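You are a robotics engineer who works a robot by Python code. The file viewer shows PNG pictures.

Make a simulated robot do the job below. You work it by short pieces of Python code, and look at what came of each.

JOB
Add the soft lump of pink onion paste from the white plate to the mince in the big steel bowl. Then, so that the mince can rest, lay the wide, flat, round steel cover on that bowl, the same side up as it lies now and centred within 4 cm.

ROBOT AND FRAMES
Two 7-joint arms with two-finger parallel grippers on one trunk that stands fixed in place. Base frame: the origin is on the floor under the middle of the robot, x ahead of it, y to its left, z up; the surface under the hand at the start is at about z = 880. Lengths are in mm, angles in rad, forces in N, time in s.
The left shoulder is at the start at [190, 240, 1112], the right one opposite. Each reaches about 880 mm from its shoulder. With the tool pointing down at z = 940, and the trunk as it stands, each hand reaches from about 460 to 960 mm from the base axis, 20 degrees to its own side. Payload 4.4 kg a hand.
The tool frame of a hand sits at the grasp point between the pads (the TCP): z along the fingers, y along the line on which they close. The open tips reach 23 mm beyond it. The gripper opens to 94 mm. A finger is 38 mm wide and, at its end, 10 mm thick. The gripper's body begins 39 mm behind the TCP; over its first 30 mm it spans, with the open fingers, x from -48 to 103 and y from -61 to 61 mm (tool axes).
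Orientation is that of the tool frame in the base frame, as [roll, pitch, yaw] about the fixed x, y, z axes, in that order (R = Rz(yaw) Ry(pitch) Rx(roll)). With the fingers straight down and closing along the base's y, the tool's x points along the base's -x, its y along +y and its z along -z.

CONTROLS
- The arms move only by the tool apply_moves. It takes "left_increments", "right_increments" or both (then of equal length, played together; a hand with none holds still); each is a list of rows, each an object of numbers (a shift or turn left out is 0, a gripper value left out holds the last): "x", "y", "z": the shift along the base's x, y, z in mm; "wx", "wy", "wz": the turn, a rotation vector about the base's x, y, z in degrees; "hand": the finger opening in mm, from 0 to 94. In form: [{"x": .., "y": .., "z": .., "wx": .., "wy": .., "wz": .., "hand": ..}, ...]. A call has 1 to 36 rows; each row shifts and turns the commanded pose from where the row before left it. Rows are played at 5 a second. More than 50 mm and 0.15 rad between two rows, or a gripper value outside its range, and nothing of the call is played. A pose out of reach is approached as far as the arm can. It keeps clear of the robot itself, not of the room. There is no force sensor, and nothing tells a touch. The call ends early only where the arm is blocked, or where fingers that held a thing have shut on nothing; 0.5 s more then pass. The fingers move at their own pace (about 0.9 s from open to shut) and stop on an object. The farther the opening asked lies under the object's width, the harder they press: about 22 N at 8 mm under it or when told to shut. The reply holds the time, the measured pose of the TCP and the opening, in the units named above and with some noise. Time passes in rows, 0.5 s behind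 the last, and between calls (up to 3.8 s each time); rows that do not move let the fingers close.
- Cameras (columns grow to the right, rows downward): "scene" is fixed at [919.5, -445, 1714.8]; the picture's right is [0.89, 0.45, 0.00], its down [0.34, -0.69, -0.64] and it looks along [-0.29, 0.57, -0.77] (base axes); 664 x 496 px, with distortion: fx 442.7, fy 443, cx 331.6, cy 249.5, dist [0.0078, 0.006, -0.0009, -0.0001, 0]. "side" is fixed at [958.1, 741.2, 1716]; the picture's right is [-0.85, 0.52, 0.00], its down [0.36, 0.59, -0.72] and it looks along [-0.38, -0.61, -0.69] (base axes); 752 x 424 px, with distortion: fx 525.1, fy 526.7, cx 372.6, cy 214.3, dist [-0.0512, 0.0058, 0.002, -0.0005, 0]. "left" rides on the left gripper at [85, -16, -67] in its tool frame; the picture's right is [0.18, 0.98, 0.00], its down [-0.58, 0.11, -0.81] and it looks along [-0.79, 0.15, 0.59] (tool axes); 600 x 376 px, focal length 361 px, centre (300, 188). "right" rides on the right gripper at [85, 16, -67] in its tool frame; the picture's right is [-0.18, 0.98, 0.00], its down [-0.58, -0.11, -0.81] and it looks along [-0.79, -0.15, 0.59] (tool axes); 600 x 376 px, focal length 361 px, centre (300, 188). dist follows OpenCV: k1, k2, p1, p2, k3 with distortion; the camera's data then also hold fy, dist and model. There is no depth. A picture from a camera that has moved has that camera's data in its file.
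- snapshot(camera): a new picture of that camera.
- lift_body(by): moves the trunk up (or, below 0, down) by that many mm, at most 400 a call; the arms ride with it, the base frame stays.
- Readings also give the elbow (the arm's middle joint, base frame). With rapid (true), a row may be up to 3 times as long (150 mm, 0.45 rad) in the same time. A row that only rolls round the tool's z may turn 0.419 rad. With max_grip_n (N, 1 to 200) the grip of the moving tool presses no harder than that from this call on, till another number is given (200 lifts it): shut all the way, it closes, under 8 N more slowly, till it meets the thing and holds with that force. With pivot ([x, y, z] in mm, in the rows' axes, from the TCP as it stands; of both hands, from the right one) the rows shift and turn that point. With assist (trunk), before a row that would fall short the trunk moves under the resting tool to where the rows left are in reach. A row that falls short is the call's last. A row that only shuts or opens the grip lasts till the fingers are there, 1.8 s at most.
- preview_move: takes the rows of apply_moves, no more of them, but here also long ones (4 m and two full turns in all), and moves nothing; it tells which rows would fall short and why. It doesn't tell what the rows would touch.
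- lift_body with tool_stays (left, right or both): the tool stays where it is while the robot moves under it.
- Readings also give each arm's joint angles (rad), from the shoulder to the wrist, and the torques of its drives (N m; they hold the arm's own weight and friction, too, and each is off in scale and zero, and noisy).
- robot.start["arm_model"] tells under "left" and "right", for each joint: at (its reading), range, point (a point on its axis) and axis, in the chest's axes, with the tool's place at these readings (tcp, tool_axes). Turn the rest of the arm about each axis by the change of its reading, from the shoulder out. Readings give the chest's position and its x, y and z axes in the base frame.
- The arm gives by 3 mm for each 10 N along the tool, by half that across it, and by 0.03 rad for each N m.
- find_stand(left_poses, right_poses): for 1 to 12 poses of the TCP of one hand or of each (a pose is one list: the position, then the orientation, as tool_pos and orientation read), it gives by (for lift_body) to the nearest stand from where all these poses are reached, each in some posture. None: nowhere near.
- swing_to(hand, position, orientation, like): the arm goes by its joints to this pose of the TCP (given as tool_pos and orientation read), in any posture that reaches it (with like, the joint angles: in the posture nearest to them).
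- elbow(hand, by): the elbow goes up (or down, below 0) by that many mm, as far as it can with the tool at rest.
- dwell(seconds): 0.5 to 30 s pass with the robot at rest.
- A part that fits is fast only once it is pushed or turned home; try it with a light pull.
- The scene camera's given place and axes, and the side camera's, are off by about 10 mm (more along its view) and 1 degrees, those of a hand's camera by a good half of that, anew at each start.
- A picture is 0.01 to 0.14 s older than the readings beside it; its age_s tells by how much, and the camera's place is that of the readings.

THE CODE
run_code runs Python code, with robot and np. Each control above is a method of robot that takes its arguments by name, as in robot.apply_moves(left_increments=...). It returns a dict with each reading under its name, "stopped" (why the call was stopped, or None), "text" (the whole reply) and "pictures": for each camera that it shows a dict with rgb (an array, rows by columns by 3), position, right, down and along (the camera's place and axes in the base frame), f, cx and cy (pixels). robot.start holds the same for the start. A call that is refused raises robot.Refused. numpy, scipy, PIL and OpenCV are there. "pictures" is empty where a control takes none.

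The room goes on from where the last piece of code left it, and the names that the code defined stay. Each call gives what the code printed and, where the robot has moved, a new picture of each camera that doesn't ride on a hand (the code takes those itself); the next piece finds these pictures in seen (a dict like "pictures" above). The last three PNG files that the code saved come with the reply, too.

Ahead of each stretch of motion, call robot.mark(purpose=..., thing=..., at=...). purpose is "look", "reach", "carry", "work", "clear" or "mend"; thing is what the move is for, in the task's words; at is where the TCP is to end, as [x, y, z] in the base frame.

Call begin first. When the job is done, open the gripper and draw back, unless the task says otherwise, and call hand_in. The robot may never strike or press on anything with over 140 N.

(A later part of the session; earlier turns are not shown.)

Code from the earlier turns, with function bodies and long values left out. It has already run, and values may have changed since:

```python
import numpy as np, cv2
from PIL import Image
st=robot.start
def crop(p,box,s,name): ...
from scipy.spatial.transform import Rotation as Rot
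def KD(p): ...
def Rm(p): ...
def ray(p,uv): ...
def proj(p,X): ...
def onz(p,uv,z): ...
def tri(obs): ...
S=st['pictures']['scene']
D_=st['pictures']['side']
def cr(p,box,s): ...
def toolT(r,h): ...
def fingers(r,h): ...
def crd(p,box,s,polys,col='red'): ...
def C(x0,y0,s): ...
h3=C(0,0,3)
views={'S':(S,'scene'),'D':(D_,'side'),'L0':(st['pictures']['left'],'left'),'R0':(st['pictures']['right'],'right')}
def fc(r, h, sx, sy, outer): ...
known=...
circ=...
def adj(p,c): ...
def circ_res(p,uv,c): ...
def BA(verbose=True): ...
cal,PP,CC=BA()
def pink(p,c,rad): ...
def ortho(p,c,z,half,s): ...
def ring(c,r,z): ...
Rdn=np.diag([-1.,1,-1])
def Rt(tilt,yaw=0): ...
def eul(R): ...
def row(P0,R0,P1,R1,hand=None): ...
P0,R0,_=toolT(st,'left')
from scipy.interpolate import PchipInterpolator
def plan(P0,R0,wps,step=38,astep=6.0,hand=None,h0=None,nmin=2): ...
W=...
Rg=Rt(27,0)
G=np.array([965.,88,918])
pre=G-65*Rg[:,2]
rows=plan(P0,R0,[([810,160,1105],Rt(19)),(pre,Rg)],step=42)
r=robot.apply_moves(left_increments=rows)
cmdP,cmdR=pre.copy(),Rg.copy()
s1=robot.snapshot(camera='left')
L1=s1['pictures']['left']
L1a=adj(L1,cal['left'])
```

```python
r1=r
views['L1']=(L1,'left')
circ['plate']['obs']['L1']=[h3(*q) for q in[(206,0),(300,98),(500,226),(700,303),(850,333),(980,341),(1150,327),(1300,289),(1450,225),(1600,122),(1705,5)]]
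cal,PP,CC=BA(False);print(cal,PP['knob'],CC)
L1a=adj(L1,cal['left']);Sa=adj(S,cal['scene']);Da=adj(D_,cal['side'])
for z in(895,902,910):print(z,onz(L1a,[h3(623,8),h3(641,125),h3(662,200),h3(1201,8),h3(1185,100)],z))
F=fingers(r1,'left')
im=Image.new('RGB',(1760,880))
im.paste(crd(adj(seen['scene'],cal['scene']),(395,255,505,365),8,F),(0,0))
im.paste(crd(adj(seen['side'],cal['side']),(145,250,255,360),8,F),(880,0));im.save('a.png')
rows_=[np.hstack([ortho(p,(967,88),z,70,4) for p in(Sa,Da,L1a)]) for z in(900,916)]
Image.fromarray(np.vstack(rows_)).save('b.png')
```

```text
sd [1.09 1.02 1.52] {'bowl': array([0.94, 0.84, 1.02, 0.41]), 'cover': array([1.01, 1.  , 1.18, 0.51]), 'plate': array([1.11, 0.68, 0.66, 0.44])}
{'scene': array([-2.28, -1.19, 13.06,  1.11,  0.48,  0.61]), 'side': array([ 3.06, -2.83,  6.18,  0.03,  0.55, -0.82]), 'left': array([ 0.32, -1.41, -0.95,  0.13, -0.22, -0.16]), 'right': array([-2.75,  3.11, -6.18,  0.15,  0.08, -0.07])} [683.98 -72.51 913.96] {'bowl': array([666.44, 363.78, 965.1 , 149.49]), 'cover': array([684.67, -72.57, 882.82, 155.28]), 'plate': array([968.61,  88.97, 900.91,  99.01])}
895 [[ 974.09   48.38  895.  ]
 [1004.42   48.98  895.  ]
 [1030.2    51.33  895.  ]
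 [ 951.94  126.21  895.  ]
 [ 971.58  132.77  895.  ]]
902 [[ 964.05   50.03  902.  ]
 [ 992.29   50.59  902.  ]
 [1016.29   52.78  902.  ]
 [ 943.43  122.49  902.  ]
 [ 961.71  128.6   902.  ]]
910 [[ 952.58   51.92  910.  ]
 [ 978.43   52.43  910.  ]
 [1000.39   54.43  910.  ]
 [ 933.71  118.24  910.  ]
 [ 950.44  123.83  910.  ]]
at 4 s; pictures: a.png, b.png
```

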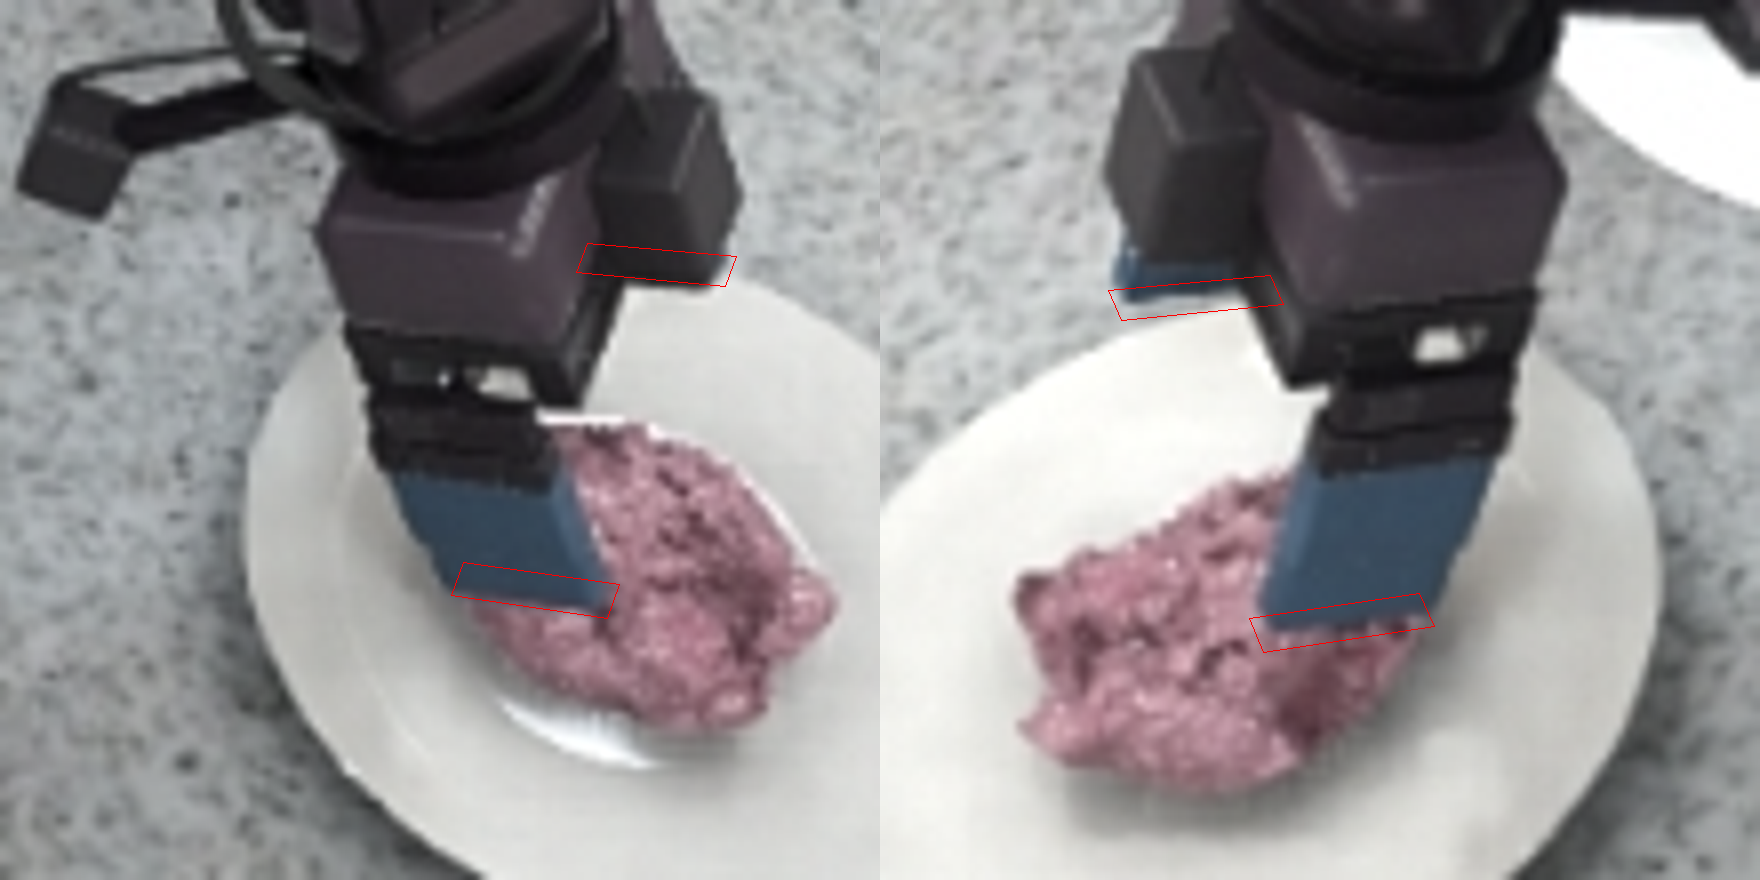

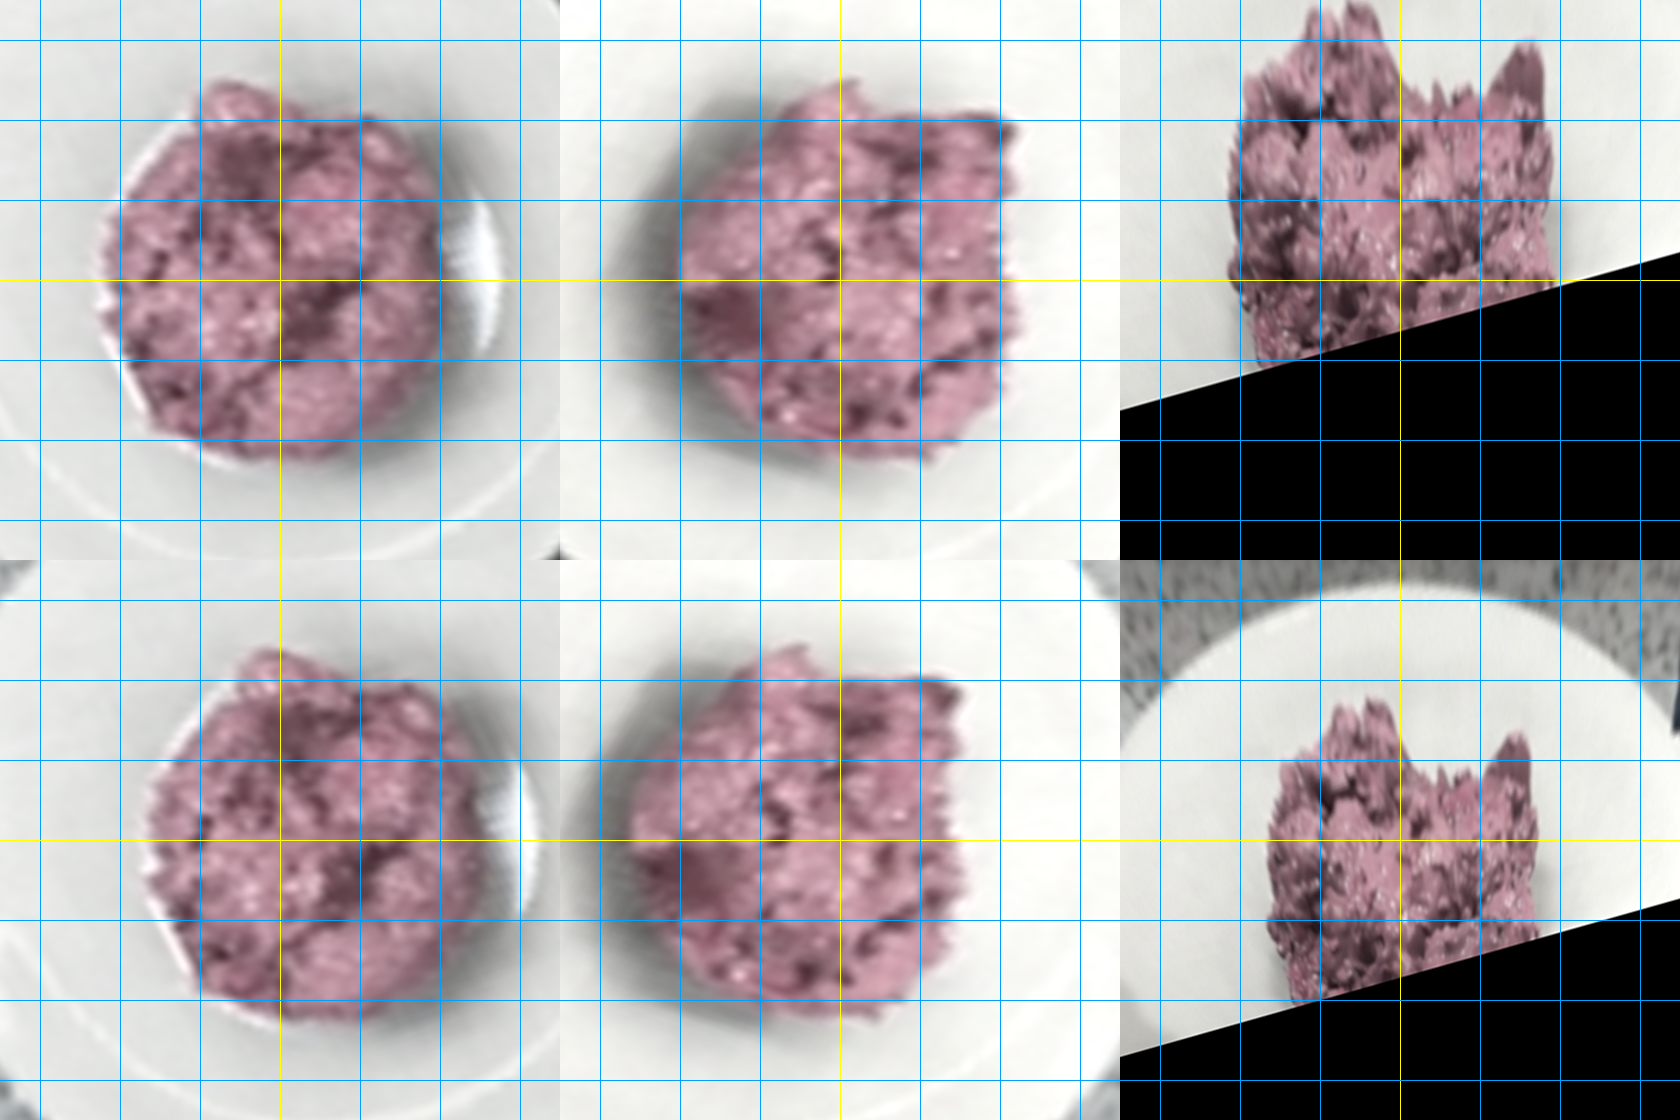

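```python
c5=C(395,255,8);c6=C(145,250,8)
known+=[('S',c5(455,588),fc(r1,'left',1,-1,1),.7),('S',c5(603,612),fc(r1,'left',-1,-1,1),.7),
('D',c6(392,633),fc(r1,'left',-1,1,1),.7),('D',c6(545,617),fc(r1,'left',1,1,1),.7),('D',c6(250,303),fc(r1,'left',-1,-1,0),.7)]
cal,PP,CC=BA(True);print(cal)
L1a=adj(L1,cal['left']);Sa=adj(S,cal['scene']);Da=adj(D_,cal['side']);Ra=adj(st['pictures']['right'],cal['right']);La=adj(st['pictures']['left'],cal['left'])
for z in(895,900):print(z,onz(L1a,[h3(623,8),h3(641,125),h3(662,200),h3(1201,8),h3(1185,100)],z))
# counter height by texture correlation
def patch(p,c,z,half=45):
    g=np.arange(-half,half,1.);X,Y=np.meshgrid(g,g,indexing='ij')
    uv=proj(p,np.c_[X.ravel()+c[0],Y.ravel()+c[1],np.full(X.size,z)]).astype(np.float32).reshape(*X.shape,2)
    im=cv2.remap(cv2.cvtColor(p['rgb'],cv2.COLOR_RGB2GRAY).astype(np.float32),uv[...,0],uv[...,1],cv2.INTER_CUBIC)
    im=cv2.GaussianBlur(im,(0,0),1.5)-cv2.GaussianBlur(im,(0,0),7);return (im-im.mean())/im.std()
for c in[(780,130),(900,-90),(900,270),(660,150)]:
    zs=np.arange(865,895,.5);sc=[(patch(Sa,c,z)*patch(Da,c,z)).mean() for z in zs];print(c,zs[np.argmax(sc)],max(sc))
```

```text
known S [ 0.18 -0.05]
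known S [-0.32 -0.15]
known S [-0.06  0.37]
known S [-0.15  0.22]
known S [-0.7  -0.43]
known S [ 0.39 -0.39]
known D [ 0.81 -0.24]
known D [ 0.61 -0.17]
known D [ 0.6  -0.36]
known D [-0.18 -0.35]
known D [0.28 0.4 ]
known D [-0.22 -0.41]
known L0 [1.74 1.22]
known L0 [-0.53  0.82]
known L0 [-2.5   1.11]
known L0 [-2.19 -1.02]
known R0 [0.48 0.04]
known R0 [ 0.28 -1.9 ]
known R0 [-1.61  0.95]
known R0 [-0.24  0.4 ]
known S [-0.06  0.32]
known S [-0.27  0.1 ]
known D [-0.24  0.99]
known D [0.6  0.04]
known D [-0.21  1.13]
knob [684.2  -72.35 913.24] [-0.22  0.51  0.45 -0.03  0.24  0.23]
fat1 [741.47 386.47 927.83] [ 0.7   0.18  0.26 -0.22 -0.01 -0.1 ]
fat2 [675.86 332.53 927.24] [-0.03 -0.66  0.05  0.81 -0.51 -0.06]
fat3 [733.04 440.78 928.79] [-0.02 -0.43  0.37  0.56 -0.71  0.02]
sk1 [ 653.1  -288.91  897.42] [ 0.41 -0.18 -0.45 -0.22 -0.19 -0.27]
sk2 [ 655.88 -325.74  897.67] [ 0.14 -0.07 -0.32 -0.19 -0.03 -0.18]
sk3 [ 658.96 -360.49  897.59] [ 0.32 -0.15 -0.09  0.13 -0.31 -0.03]
sk4 [ 653.31 -397.25  897.67] [ 0.64 -0.1  -0.02 -0.02 -0.42 -0.09]
sk5 [ 656.87 -432.34  896.32] [ 0.11  0.12 -0.04  0.07]
sk6 [ 659.86 -468.77  896.92] [ 0.31  0.37 -0.12  0.21]
tong1 [ 842.92 -634.96  897.52] [ 0.03  0.05 -0.02  0.03]
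brush [ 776.68 -569.78  889.81] [ 0.19  0.31 -0.11  0.19]
lcd [593.51 644.67 898.5 ] [-0.13  0.11  0.03  0.05]
logo [768.96 656.02 897.93] [-0.03  0.03  0.01  0.02]
garlic [728.78 816.52 935.33] [-0.08  0.16  0.04  0.07]
red [1048.81  659.28  910.91] [ 0.06 -0.1  -0.05 -0.08]
brown [1028.53  749.71  910.78] [ 0.05 -0.1  -0.04 -0.07]
yel [929.48 615.69 920.53] [-0.16  0.24  0.1   0.17]
white [1049.9   369.89  930.96] [-0.17  0.19  0.12  0.2 ]
bowl [666.56 364.38 964.53 149.66] 1.1474709096890152
cover [684.82 -72.37 882.   155.52] 0.6849398479070747
plate [969.15  89.42 900.36  99.3 ] 0.6224101657416099
sd [0.95 0.95 1.43] {'bowl': array([0.74, 0.73, 0.96, 0.39]), 'cover': array([0.79, 0.88, 1.06, 0.47]), 'plate': array([0.71, 0.58, 0.58, 0.4 ])}
{'scene': array([-2.52, -1.06, 12.45,  1.11,  0.45,  0.63]), 'side': array([ 1.8 , -1.97,  4.53,  0.01,  0.47, -0.73]), 'left': array([ 0.29, -1.56, -0.91,  0.13, -0.31, -0.18]), 'right': array([-2.79,  3.17, -6.14,  0.11,  0.08, -0.11])}
895 [[ 973.81   48.67  895.  ]
 [1004.07   49.3   895.  ]
 [1029.78   51.69  895.  ]
 [ 951.66  126.33  895.  ]
 [ 971.26  132.91  895.  ]]
900 [[ 966.65   49.83  900.  ]
 [ 995.41   50.44  900.  ]
 [1019.85   52.71  900.  ]
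 [ 945.59  123.66  900.  ]
 [ 964.22  129.92  900.  ]]
(780, 130) 881.0 0.9497972
(900, -90) 881.5 0.8398626
(900, 270) 880.5 0.5322834
(660, 150) 881.0 0.42924786
at 4 s; pictures: none, as the robot has not moved
```

```python
G=np.array([966.5,88.8,919.5])
rows=plan(cmdP,cmdR,[(G,Rg)],step=18)
print(len(rows),robot.preview_move(left_increments=rows)['text'])
r=robot.apply_moves(left_increments=rows);cmdP=G.copy()
def brief(r): print({k:r[k] for k in('stopped','time_s','left_tool_pos','left_orientation','left_grip_width','left_joint angles','left_joint torques','left_elbow')})
brief(r)
s2=robot.snapshot(camera='left');cr(s2['pictures']['left'],(0,0,600,376),2).save('left.png')
ok=r['stopped'] is None and np.linalg.norm(np.array(r['left_tool_pos'])-G)<4
if ok:
    r=robot.apply_moves(left_increments=[{'hand':0}],max_grip_n=5);brief(r)
    s3=robot.snapshot(camera='left');cr(s3['pictures']['left'],(0,0,600,376),2).save('left2.png')
im=Image.new('RGB',(1760,880))
im.paste(cr(robot.snapshot(camera='scene')['pictures']['scene'],(415,265,525,375),8),(0,0))
im.paste(cr(robot.snapshot(camera='side')['pictures']['side'],(133,270,243,380),8),(880,0));im.save('a.png')
```

```text
7 every row is in reach
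{'stopped': None, 'time_s': 6.1, 'left_tool_pos': [965.7, 91.2, 919.6], 'left_orientation': [-3.14, 0.469, -3.139], 'left_grip_width': 94.0, 'left_joint angles': [1.902, 0.407, -1.157, 0.445, -1.95, 1.105, -2.648], 'left_joint torques': [31.8, 8.71, 5.63, 2.16, -0.22, -0.21, 0.18], 'left_elbow': [566.6, 208.2, 1083.5]}
{'stopped': None, 'time_s': 10.7, 'left_tool_pos': [965.9, 88.4, 918.4], 'left_orientation': [-3.136, 0.47, -3.139], 'left_grip_width': 45.5, 'left_joint angles': [1.902, 0.405, -1.157, 0.442, -1.948, 1.1, -2.649], 'left_joint torques': [30.06, 8.63, 5.1, 1.8, -0.23, -0.15, 0.14], 'left_elbow': [567.4, 209.7, 1084.3]}
at 11 s; pictures: scene, side, left.png, left2.png, a.png
```

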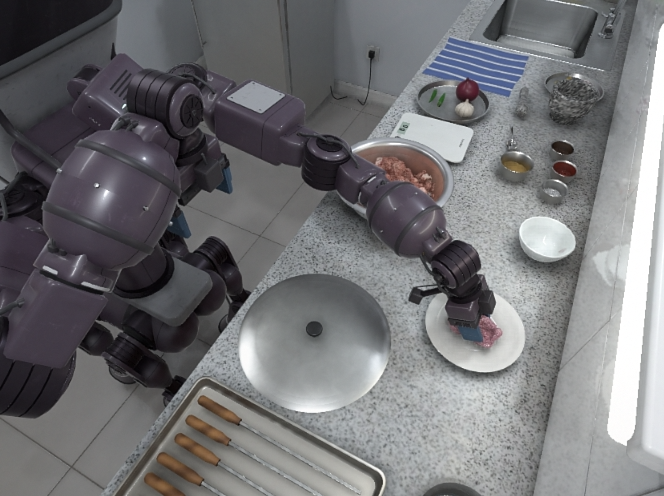

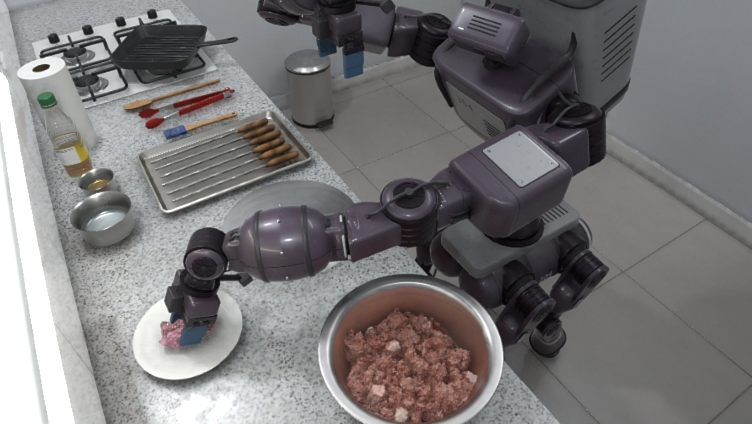

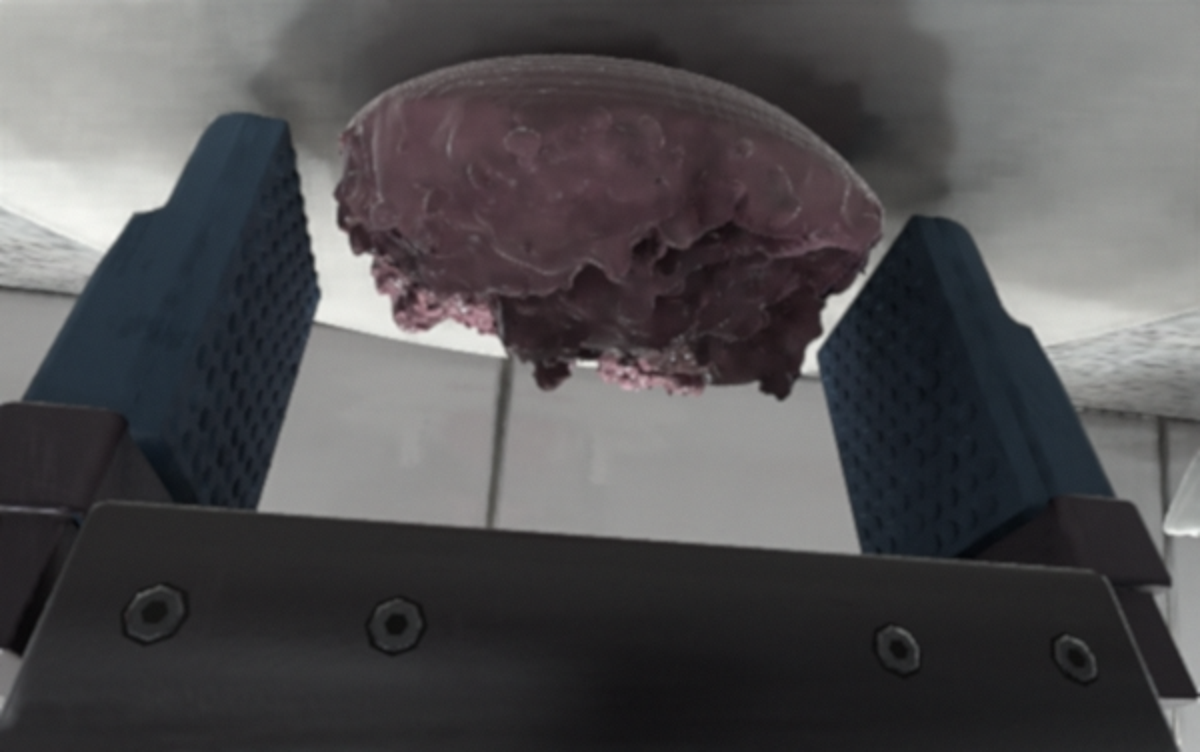

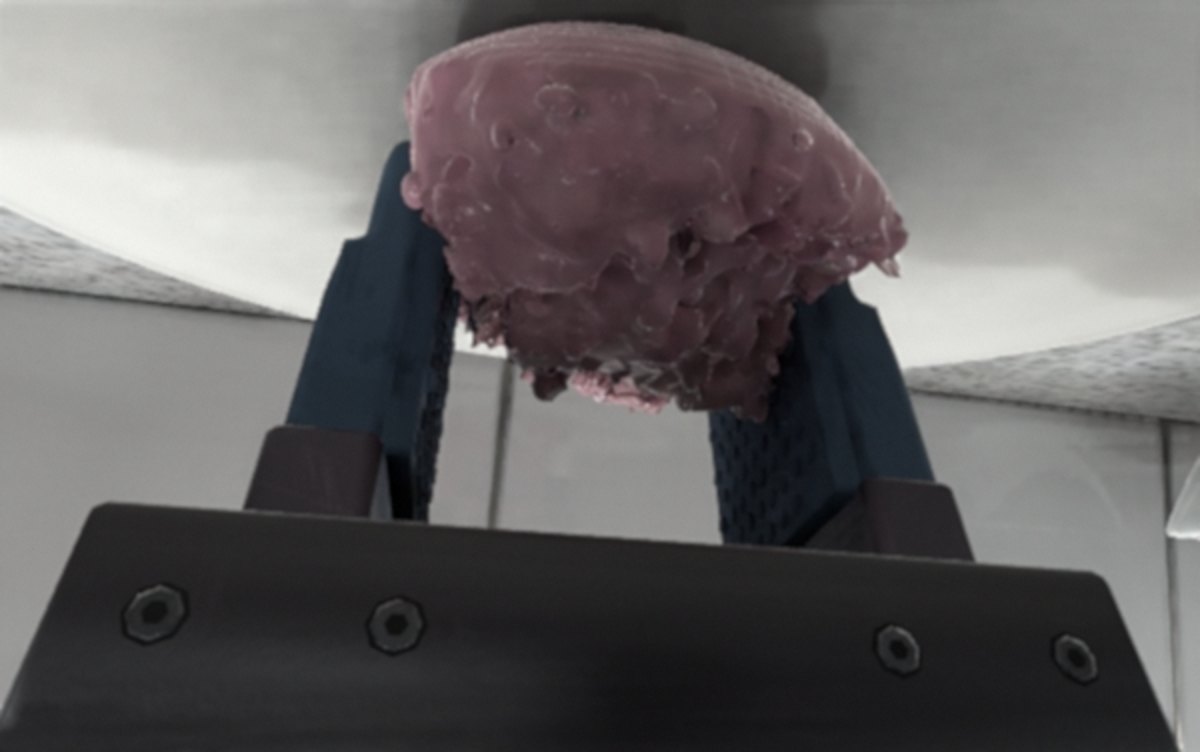

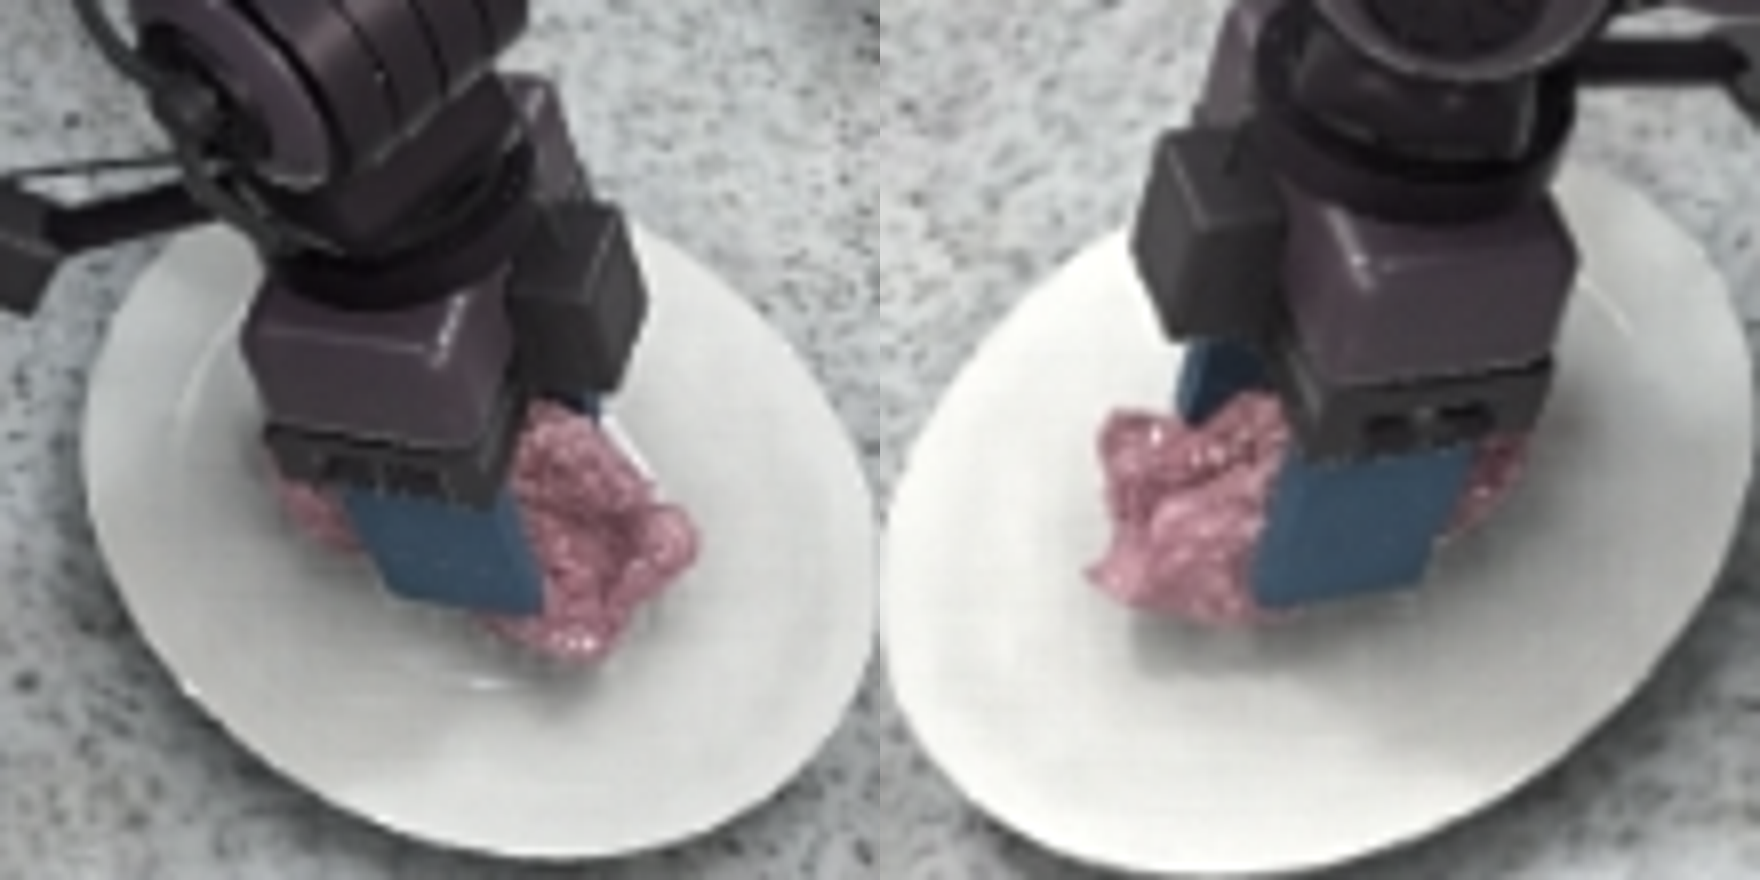

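```python
s4=robot.snapshot(camera='left');print({k:v for k,v in s4.items() if k!='pictures'})
cr(s4['pictures']['left'],(0,0,600,376),2).save('left.png')
# mince surface by stereo (start pictures)
for x in(620,650,680,710):
    o=[]
    for y in(335,365,395):
        zs=np.arange(895,960,1.);sc=[(patch(La,(x,y),z,18)*patch(Da,(x,y),z,18)).mean()+(patch(Sa,(x,y),z,18)*patch(Da,(x,y),z,18)).mean()+(patch(Sa,(x,y),z,18)*patch(La,(x,y),z,18)).mean() for z in zs]
        o.append((x,y,zs[np.argmax(sc)].item(),round(float(max(sc)/3),2)))
    print(o)
```

```text
{'stopped': None, 'text': 'taken', 'taken': ''}
[(620, 335, 919.0, 0.36), (620, 365, 920.0, 0.45), (620, 395, 916.0, 0.65)]
[(650, 335, 924.0, 0.35), (650, 365, 921.0, 0.65), (650, 395, 918.0, 0.42)]
[(680, 335, 926.0, 0.76), (680, 365, 918.0, 0.51), (680, 395, 918.0, 0.37)]
[(710, 335, 921.0, 0.42), (710, 365, 918.0, 0.44), (710, 395, 918.0, 0.41)]
at 11 s; pictures: left.png
```

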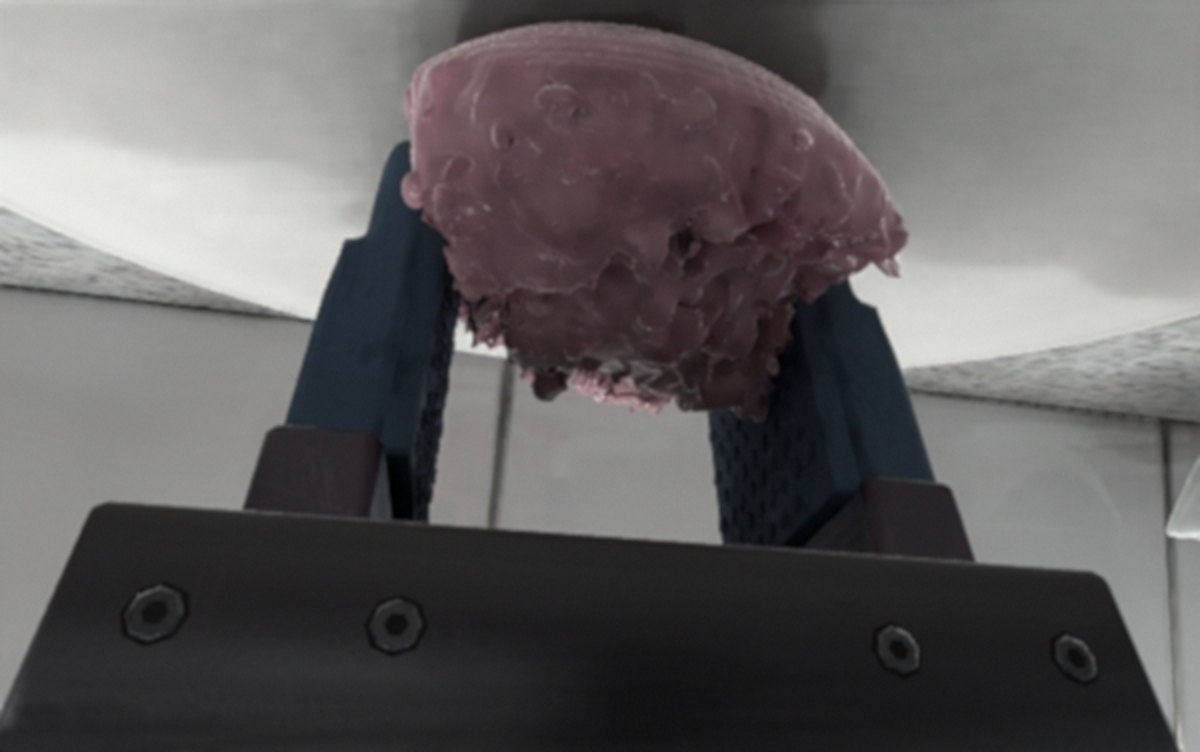

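```python
B=np.array([672.,368,959]);Rb=Rt(15)
robot.mark(purpose='carry',thing='soft lump of pink onion paste',at=B.tolist())
U=np.array([948.,100,990])
rows=plan(cmdP,cmdR,[([963,89,945],Rg),(U,Rg)],step=18)
print(len(rows),robot.preview_move(left_increments=rows)['text'])
r=robot.apply_moves(left_increments=rows);brief(r);cmdP=U.copy()
s4=robot.snapshot(camera='left');cr(s4['pictures']['left'],(0,0,600,376),2).save('left.png')
def both(X,h=60,s=7,name='a.png'):
    im=Image.new('RGB',(4*h*s,2*h*s));out={}
    for i,c in enumerate(('scene','side')):
        p=adj(robot.snapshot(camera=c)['pictures'][c],cal[c]);u,v=proj(p,X)[0].astype(int)
        im.paste(cr(p,(u-h,v-h,u+h,v+h),s),(2*h*s*i,0));out[c]=p
    im.save(name);return out
_=both([960,95,930])
```

```text
7 every row is in reach
{'stopped': None, 'time_s': 12.4, 'left_tool_pos': [947.3, 100.0, 990.1], 'left_orientation': [-3.139, 0.473, -3.138], 'left_grip_width': 34.9, 'left_joint angles': [1.939, 0.579, -1.164, 0.756, -1.948, 1.237, -2.513], 'left_joint torques': [32.22, 8.53, 8.55, 1.12, -0.26, -0.28, 0.11], 'left_elbow': [571.1, 263.9, 1117.1]}
at 12 s; pictures: scene, side, left.png, a.png
```

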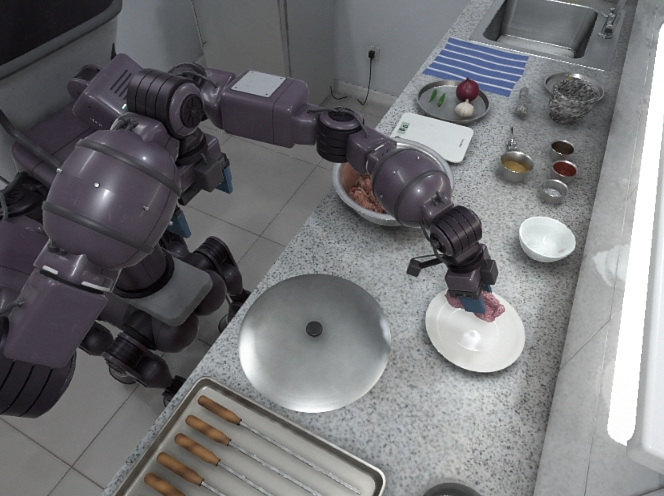

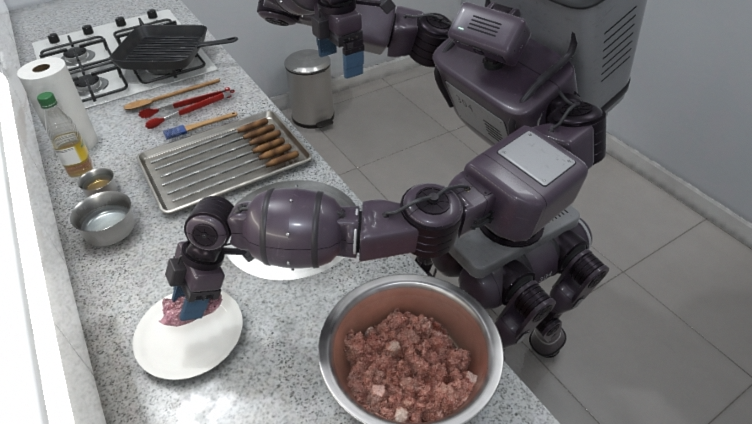

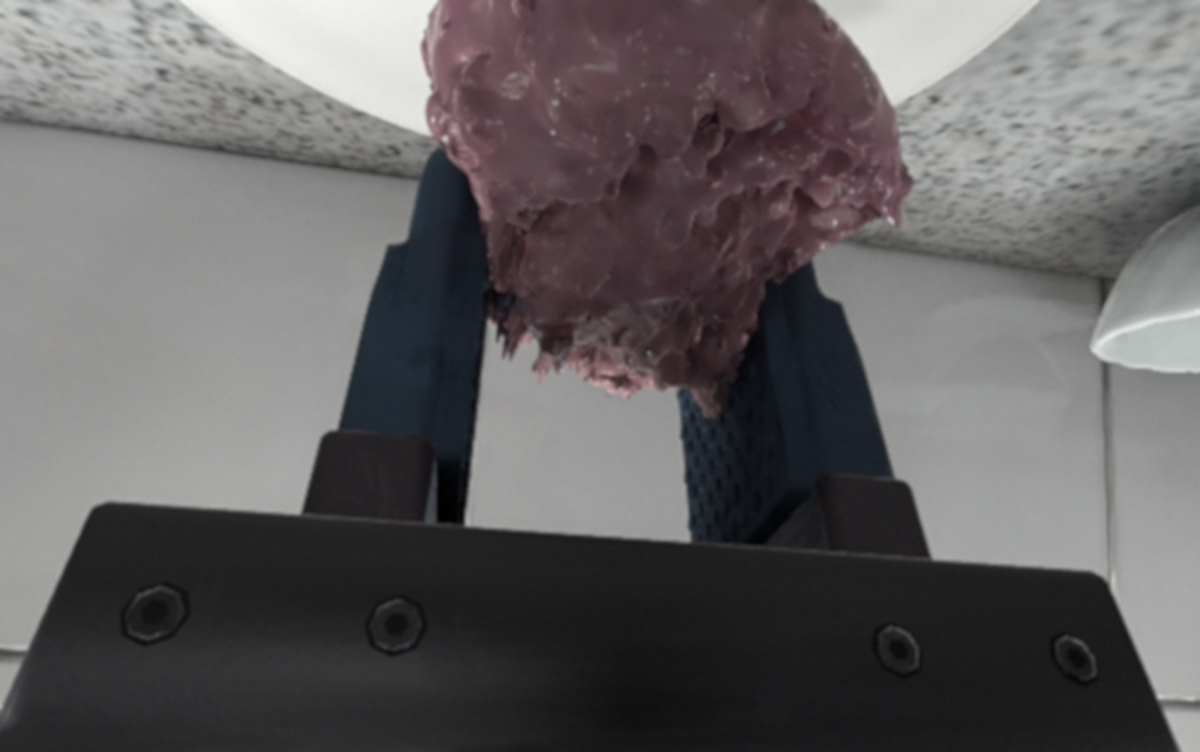

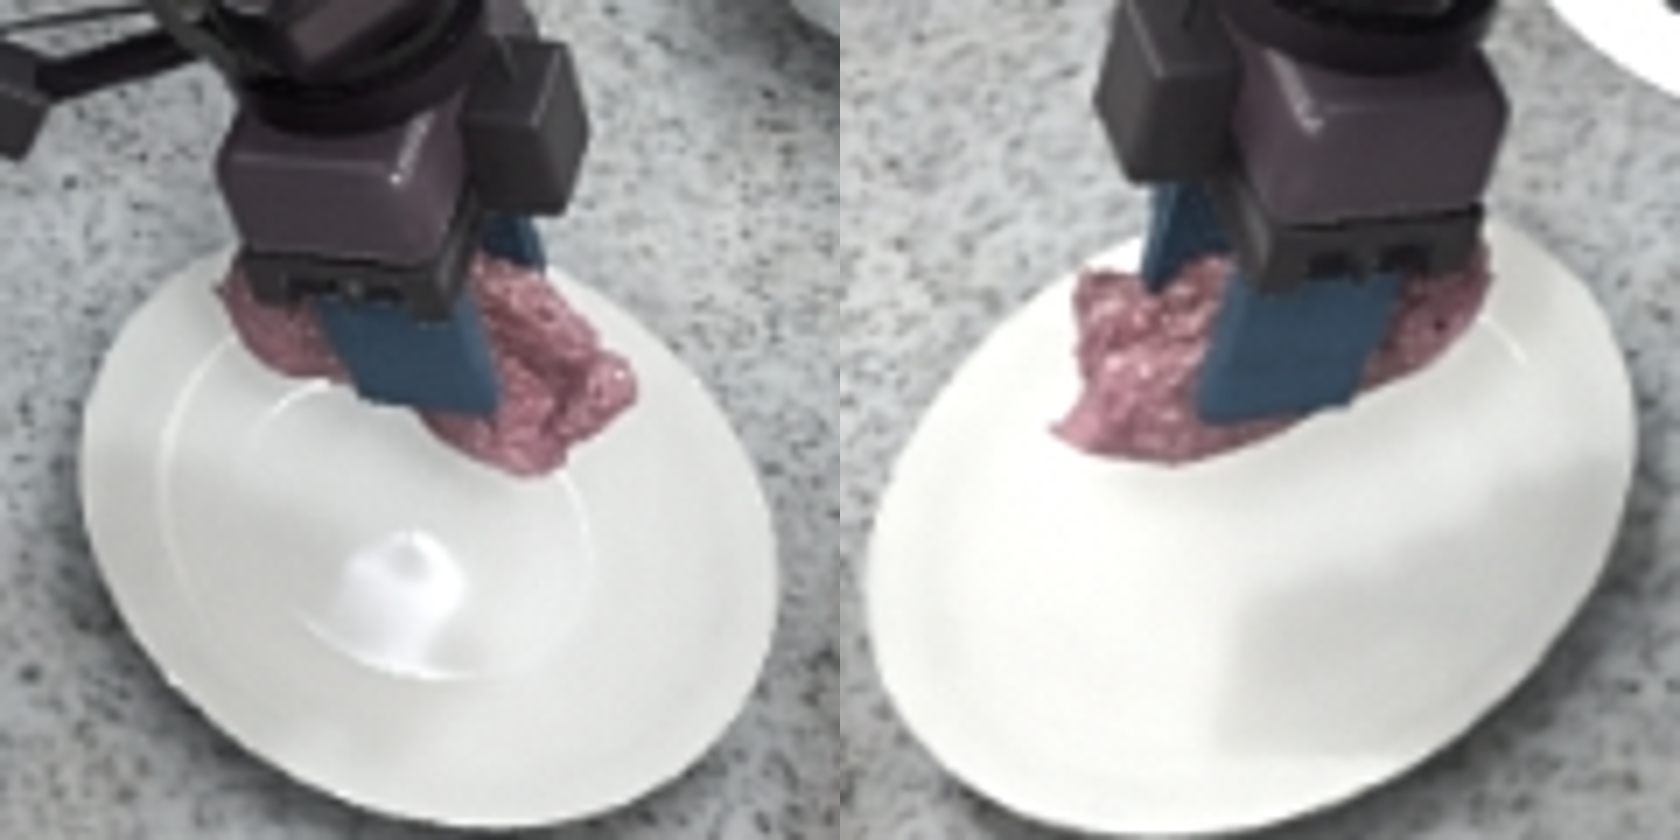

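```python
B=np.array([670.,368,962])
rows=plan(cmdP,cmdR,[([860,185,1030],Rt(24)),([735,305,1032],Rt(18)),([680,358,1003],Rb),(B,Rb)],step=38)
rows[0]['hand']=26.
pv=robot.preview_move(left_increments=rows)['text'];print(len(rows),pv)
if 'every row' in pv:
    r=robot.apply_moves(left_increments=rows,max_grip_n=3);brief(r);cmdP,cmdR=B.copy(),Rb.copy()
    s5=robot.snapshot(camera='left');cr(s5['pictures']['left'],(0,0,600,376),2).save('left.png')
    _=both([666,364,960],h=84,s=5)
```

```text
15 every row is in reach
{'stopped': 'stopped in row 10 (left hand): the held thing left the tool; the commanded pose is now the measured one', 'time_s': 15.2, 'left_tool_pos': [736.0, 305.3, 1032.1], 'left_orientation': [-3.139, 0.317, -3.138], 'left_grip_width': 26.0, 'left_joint angles': [1.688, 1.395, -1.014, 1.789, -1.7, 1.445, -2.327], 'left_joint torques': [19.25, 9.89, 11.53, -0.66, -0.29, -0.15, 0.11], 'left_elbow': [428.3, 531.5, 1150.6]}
at 15 s; pictures: scene, side, left.png, a.png
```

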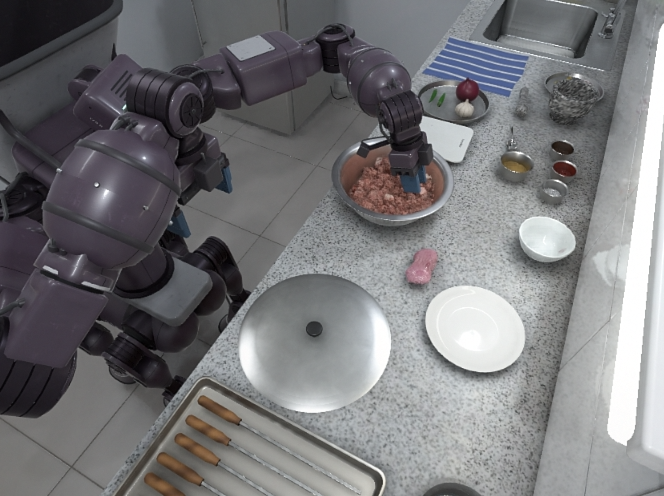

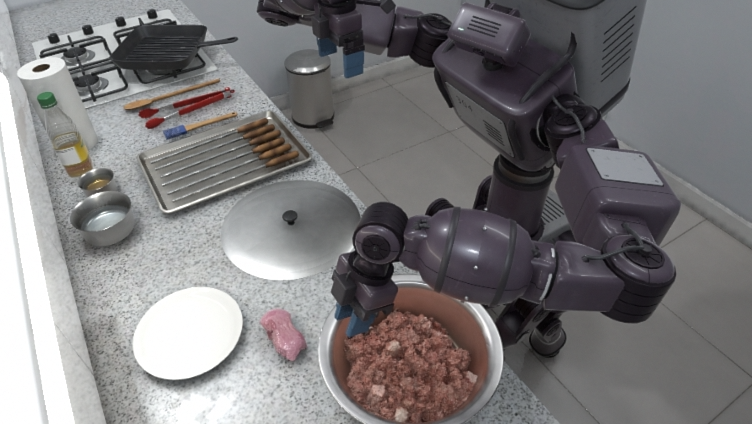

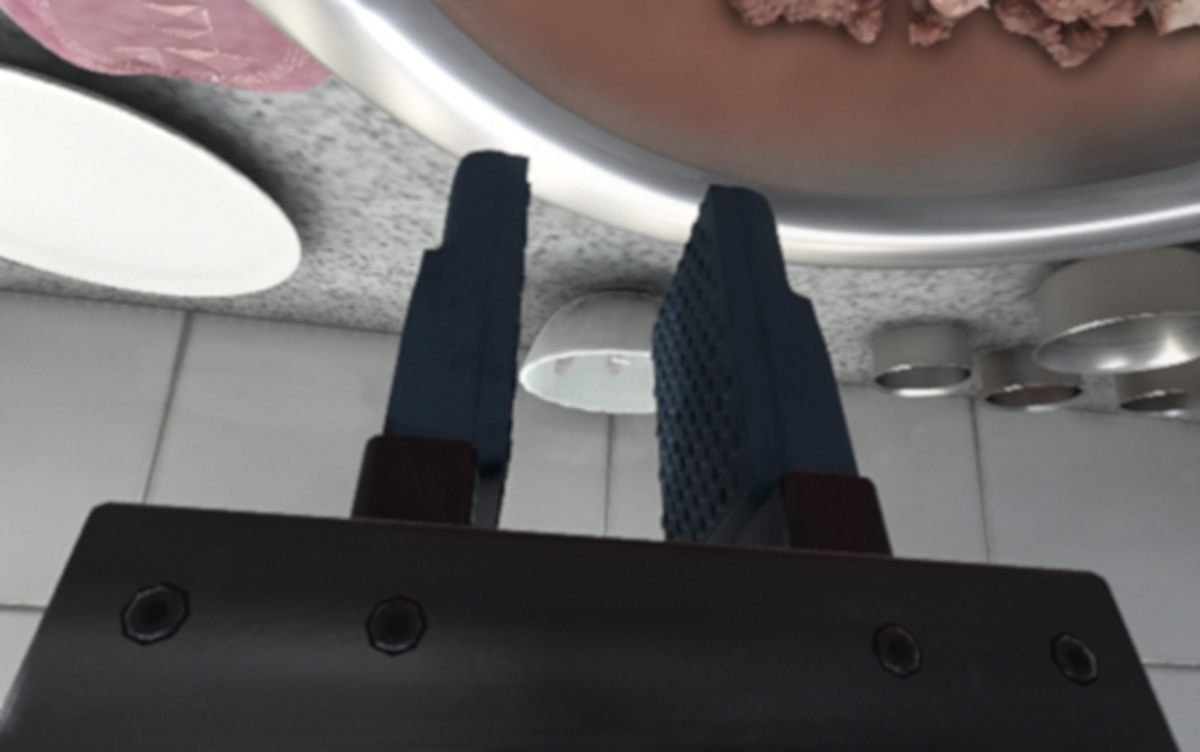

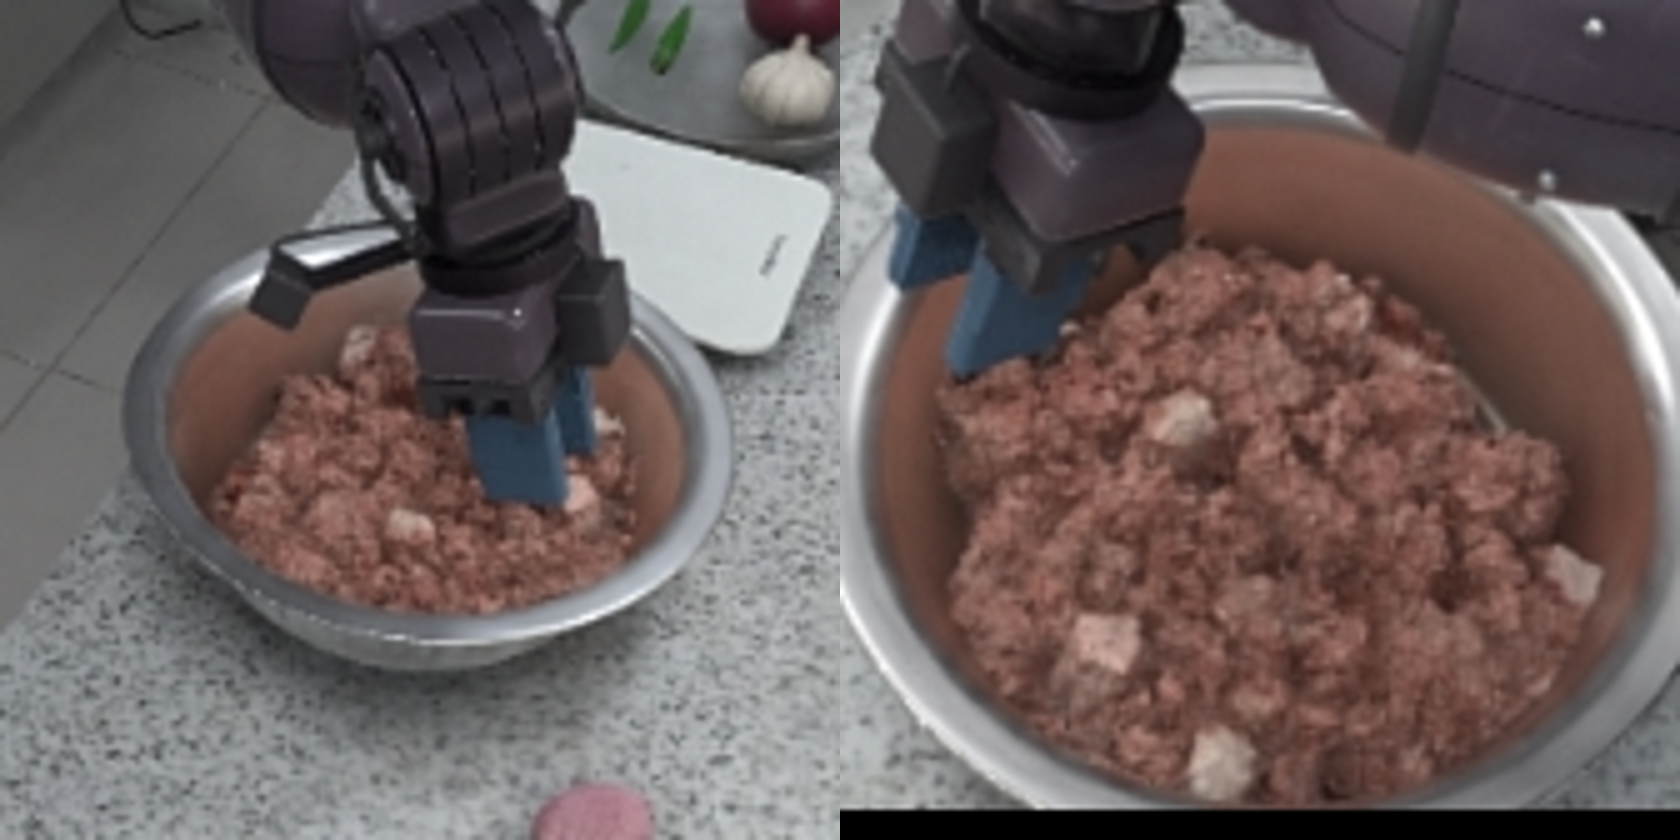

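```python
r5=r
V=both([830,190,895],h=40,s=10)
Sb,Db=V['scene'],V['side'];L5=adj(s5['pictures']['left'],cal['left'])
print(tri([(Sb,(422,267)),(Db,(284,335))]))
c=tri([(Sb,(422,267)),(Db,(284,335))])[0];c=np.round(c)
rows_=[np.hstack([ortho(p,c,z,80,3) for z in(885,897,909,921)]) for p in(Sb,Db,L5)]
Image.fromarray(np.vstack(rows_)).save('b.png');print(c)
```

```text
(array([821.8 , 188.16, 891.6 ]), [np.float64(0.2920434685462096), np.float64(0.2920434685460889)])
[822. 188. 892.]
at 15 s; pictures: a.png, b.png
```

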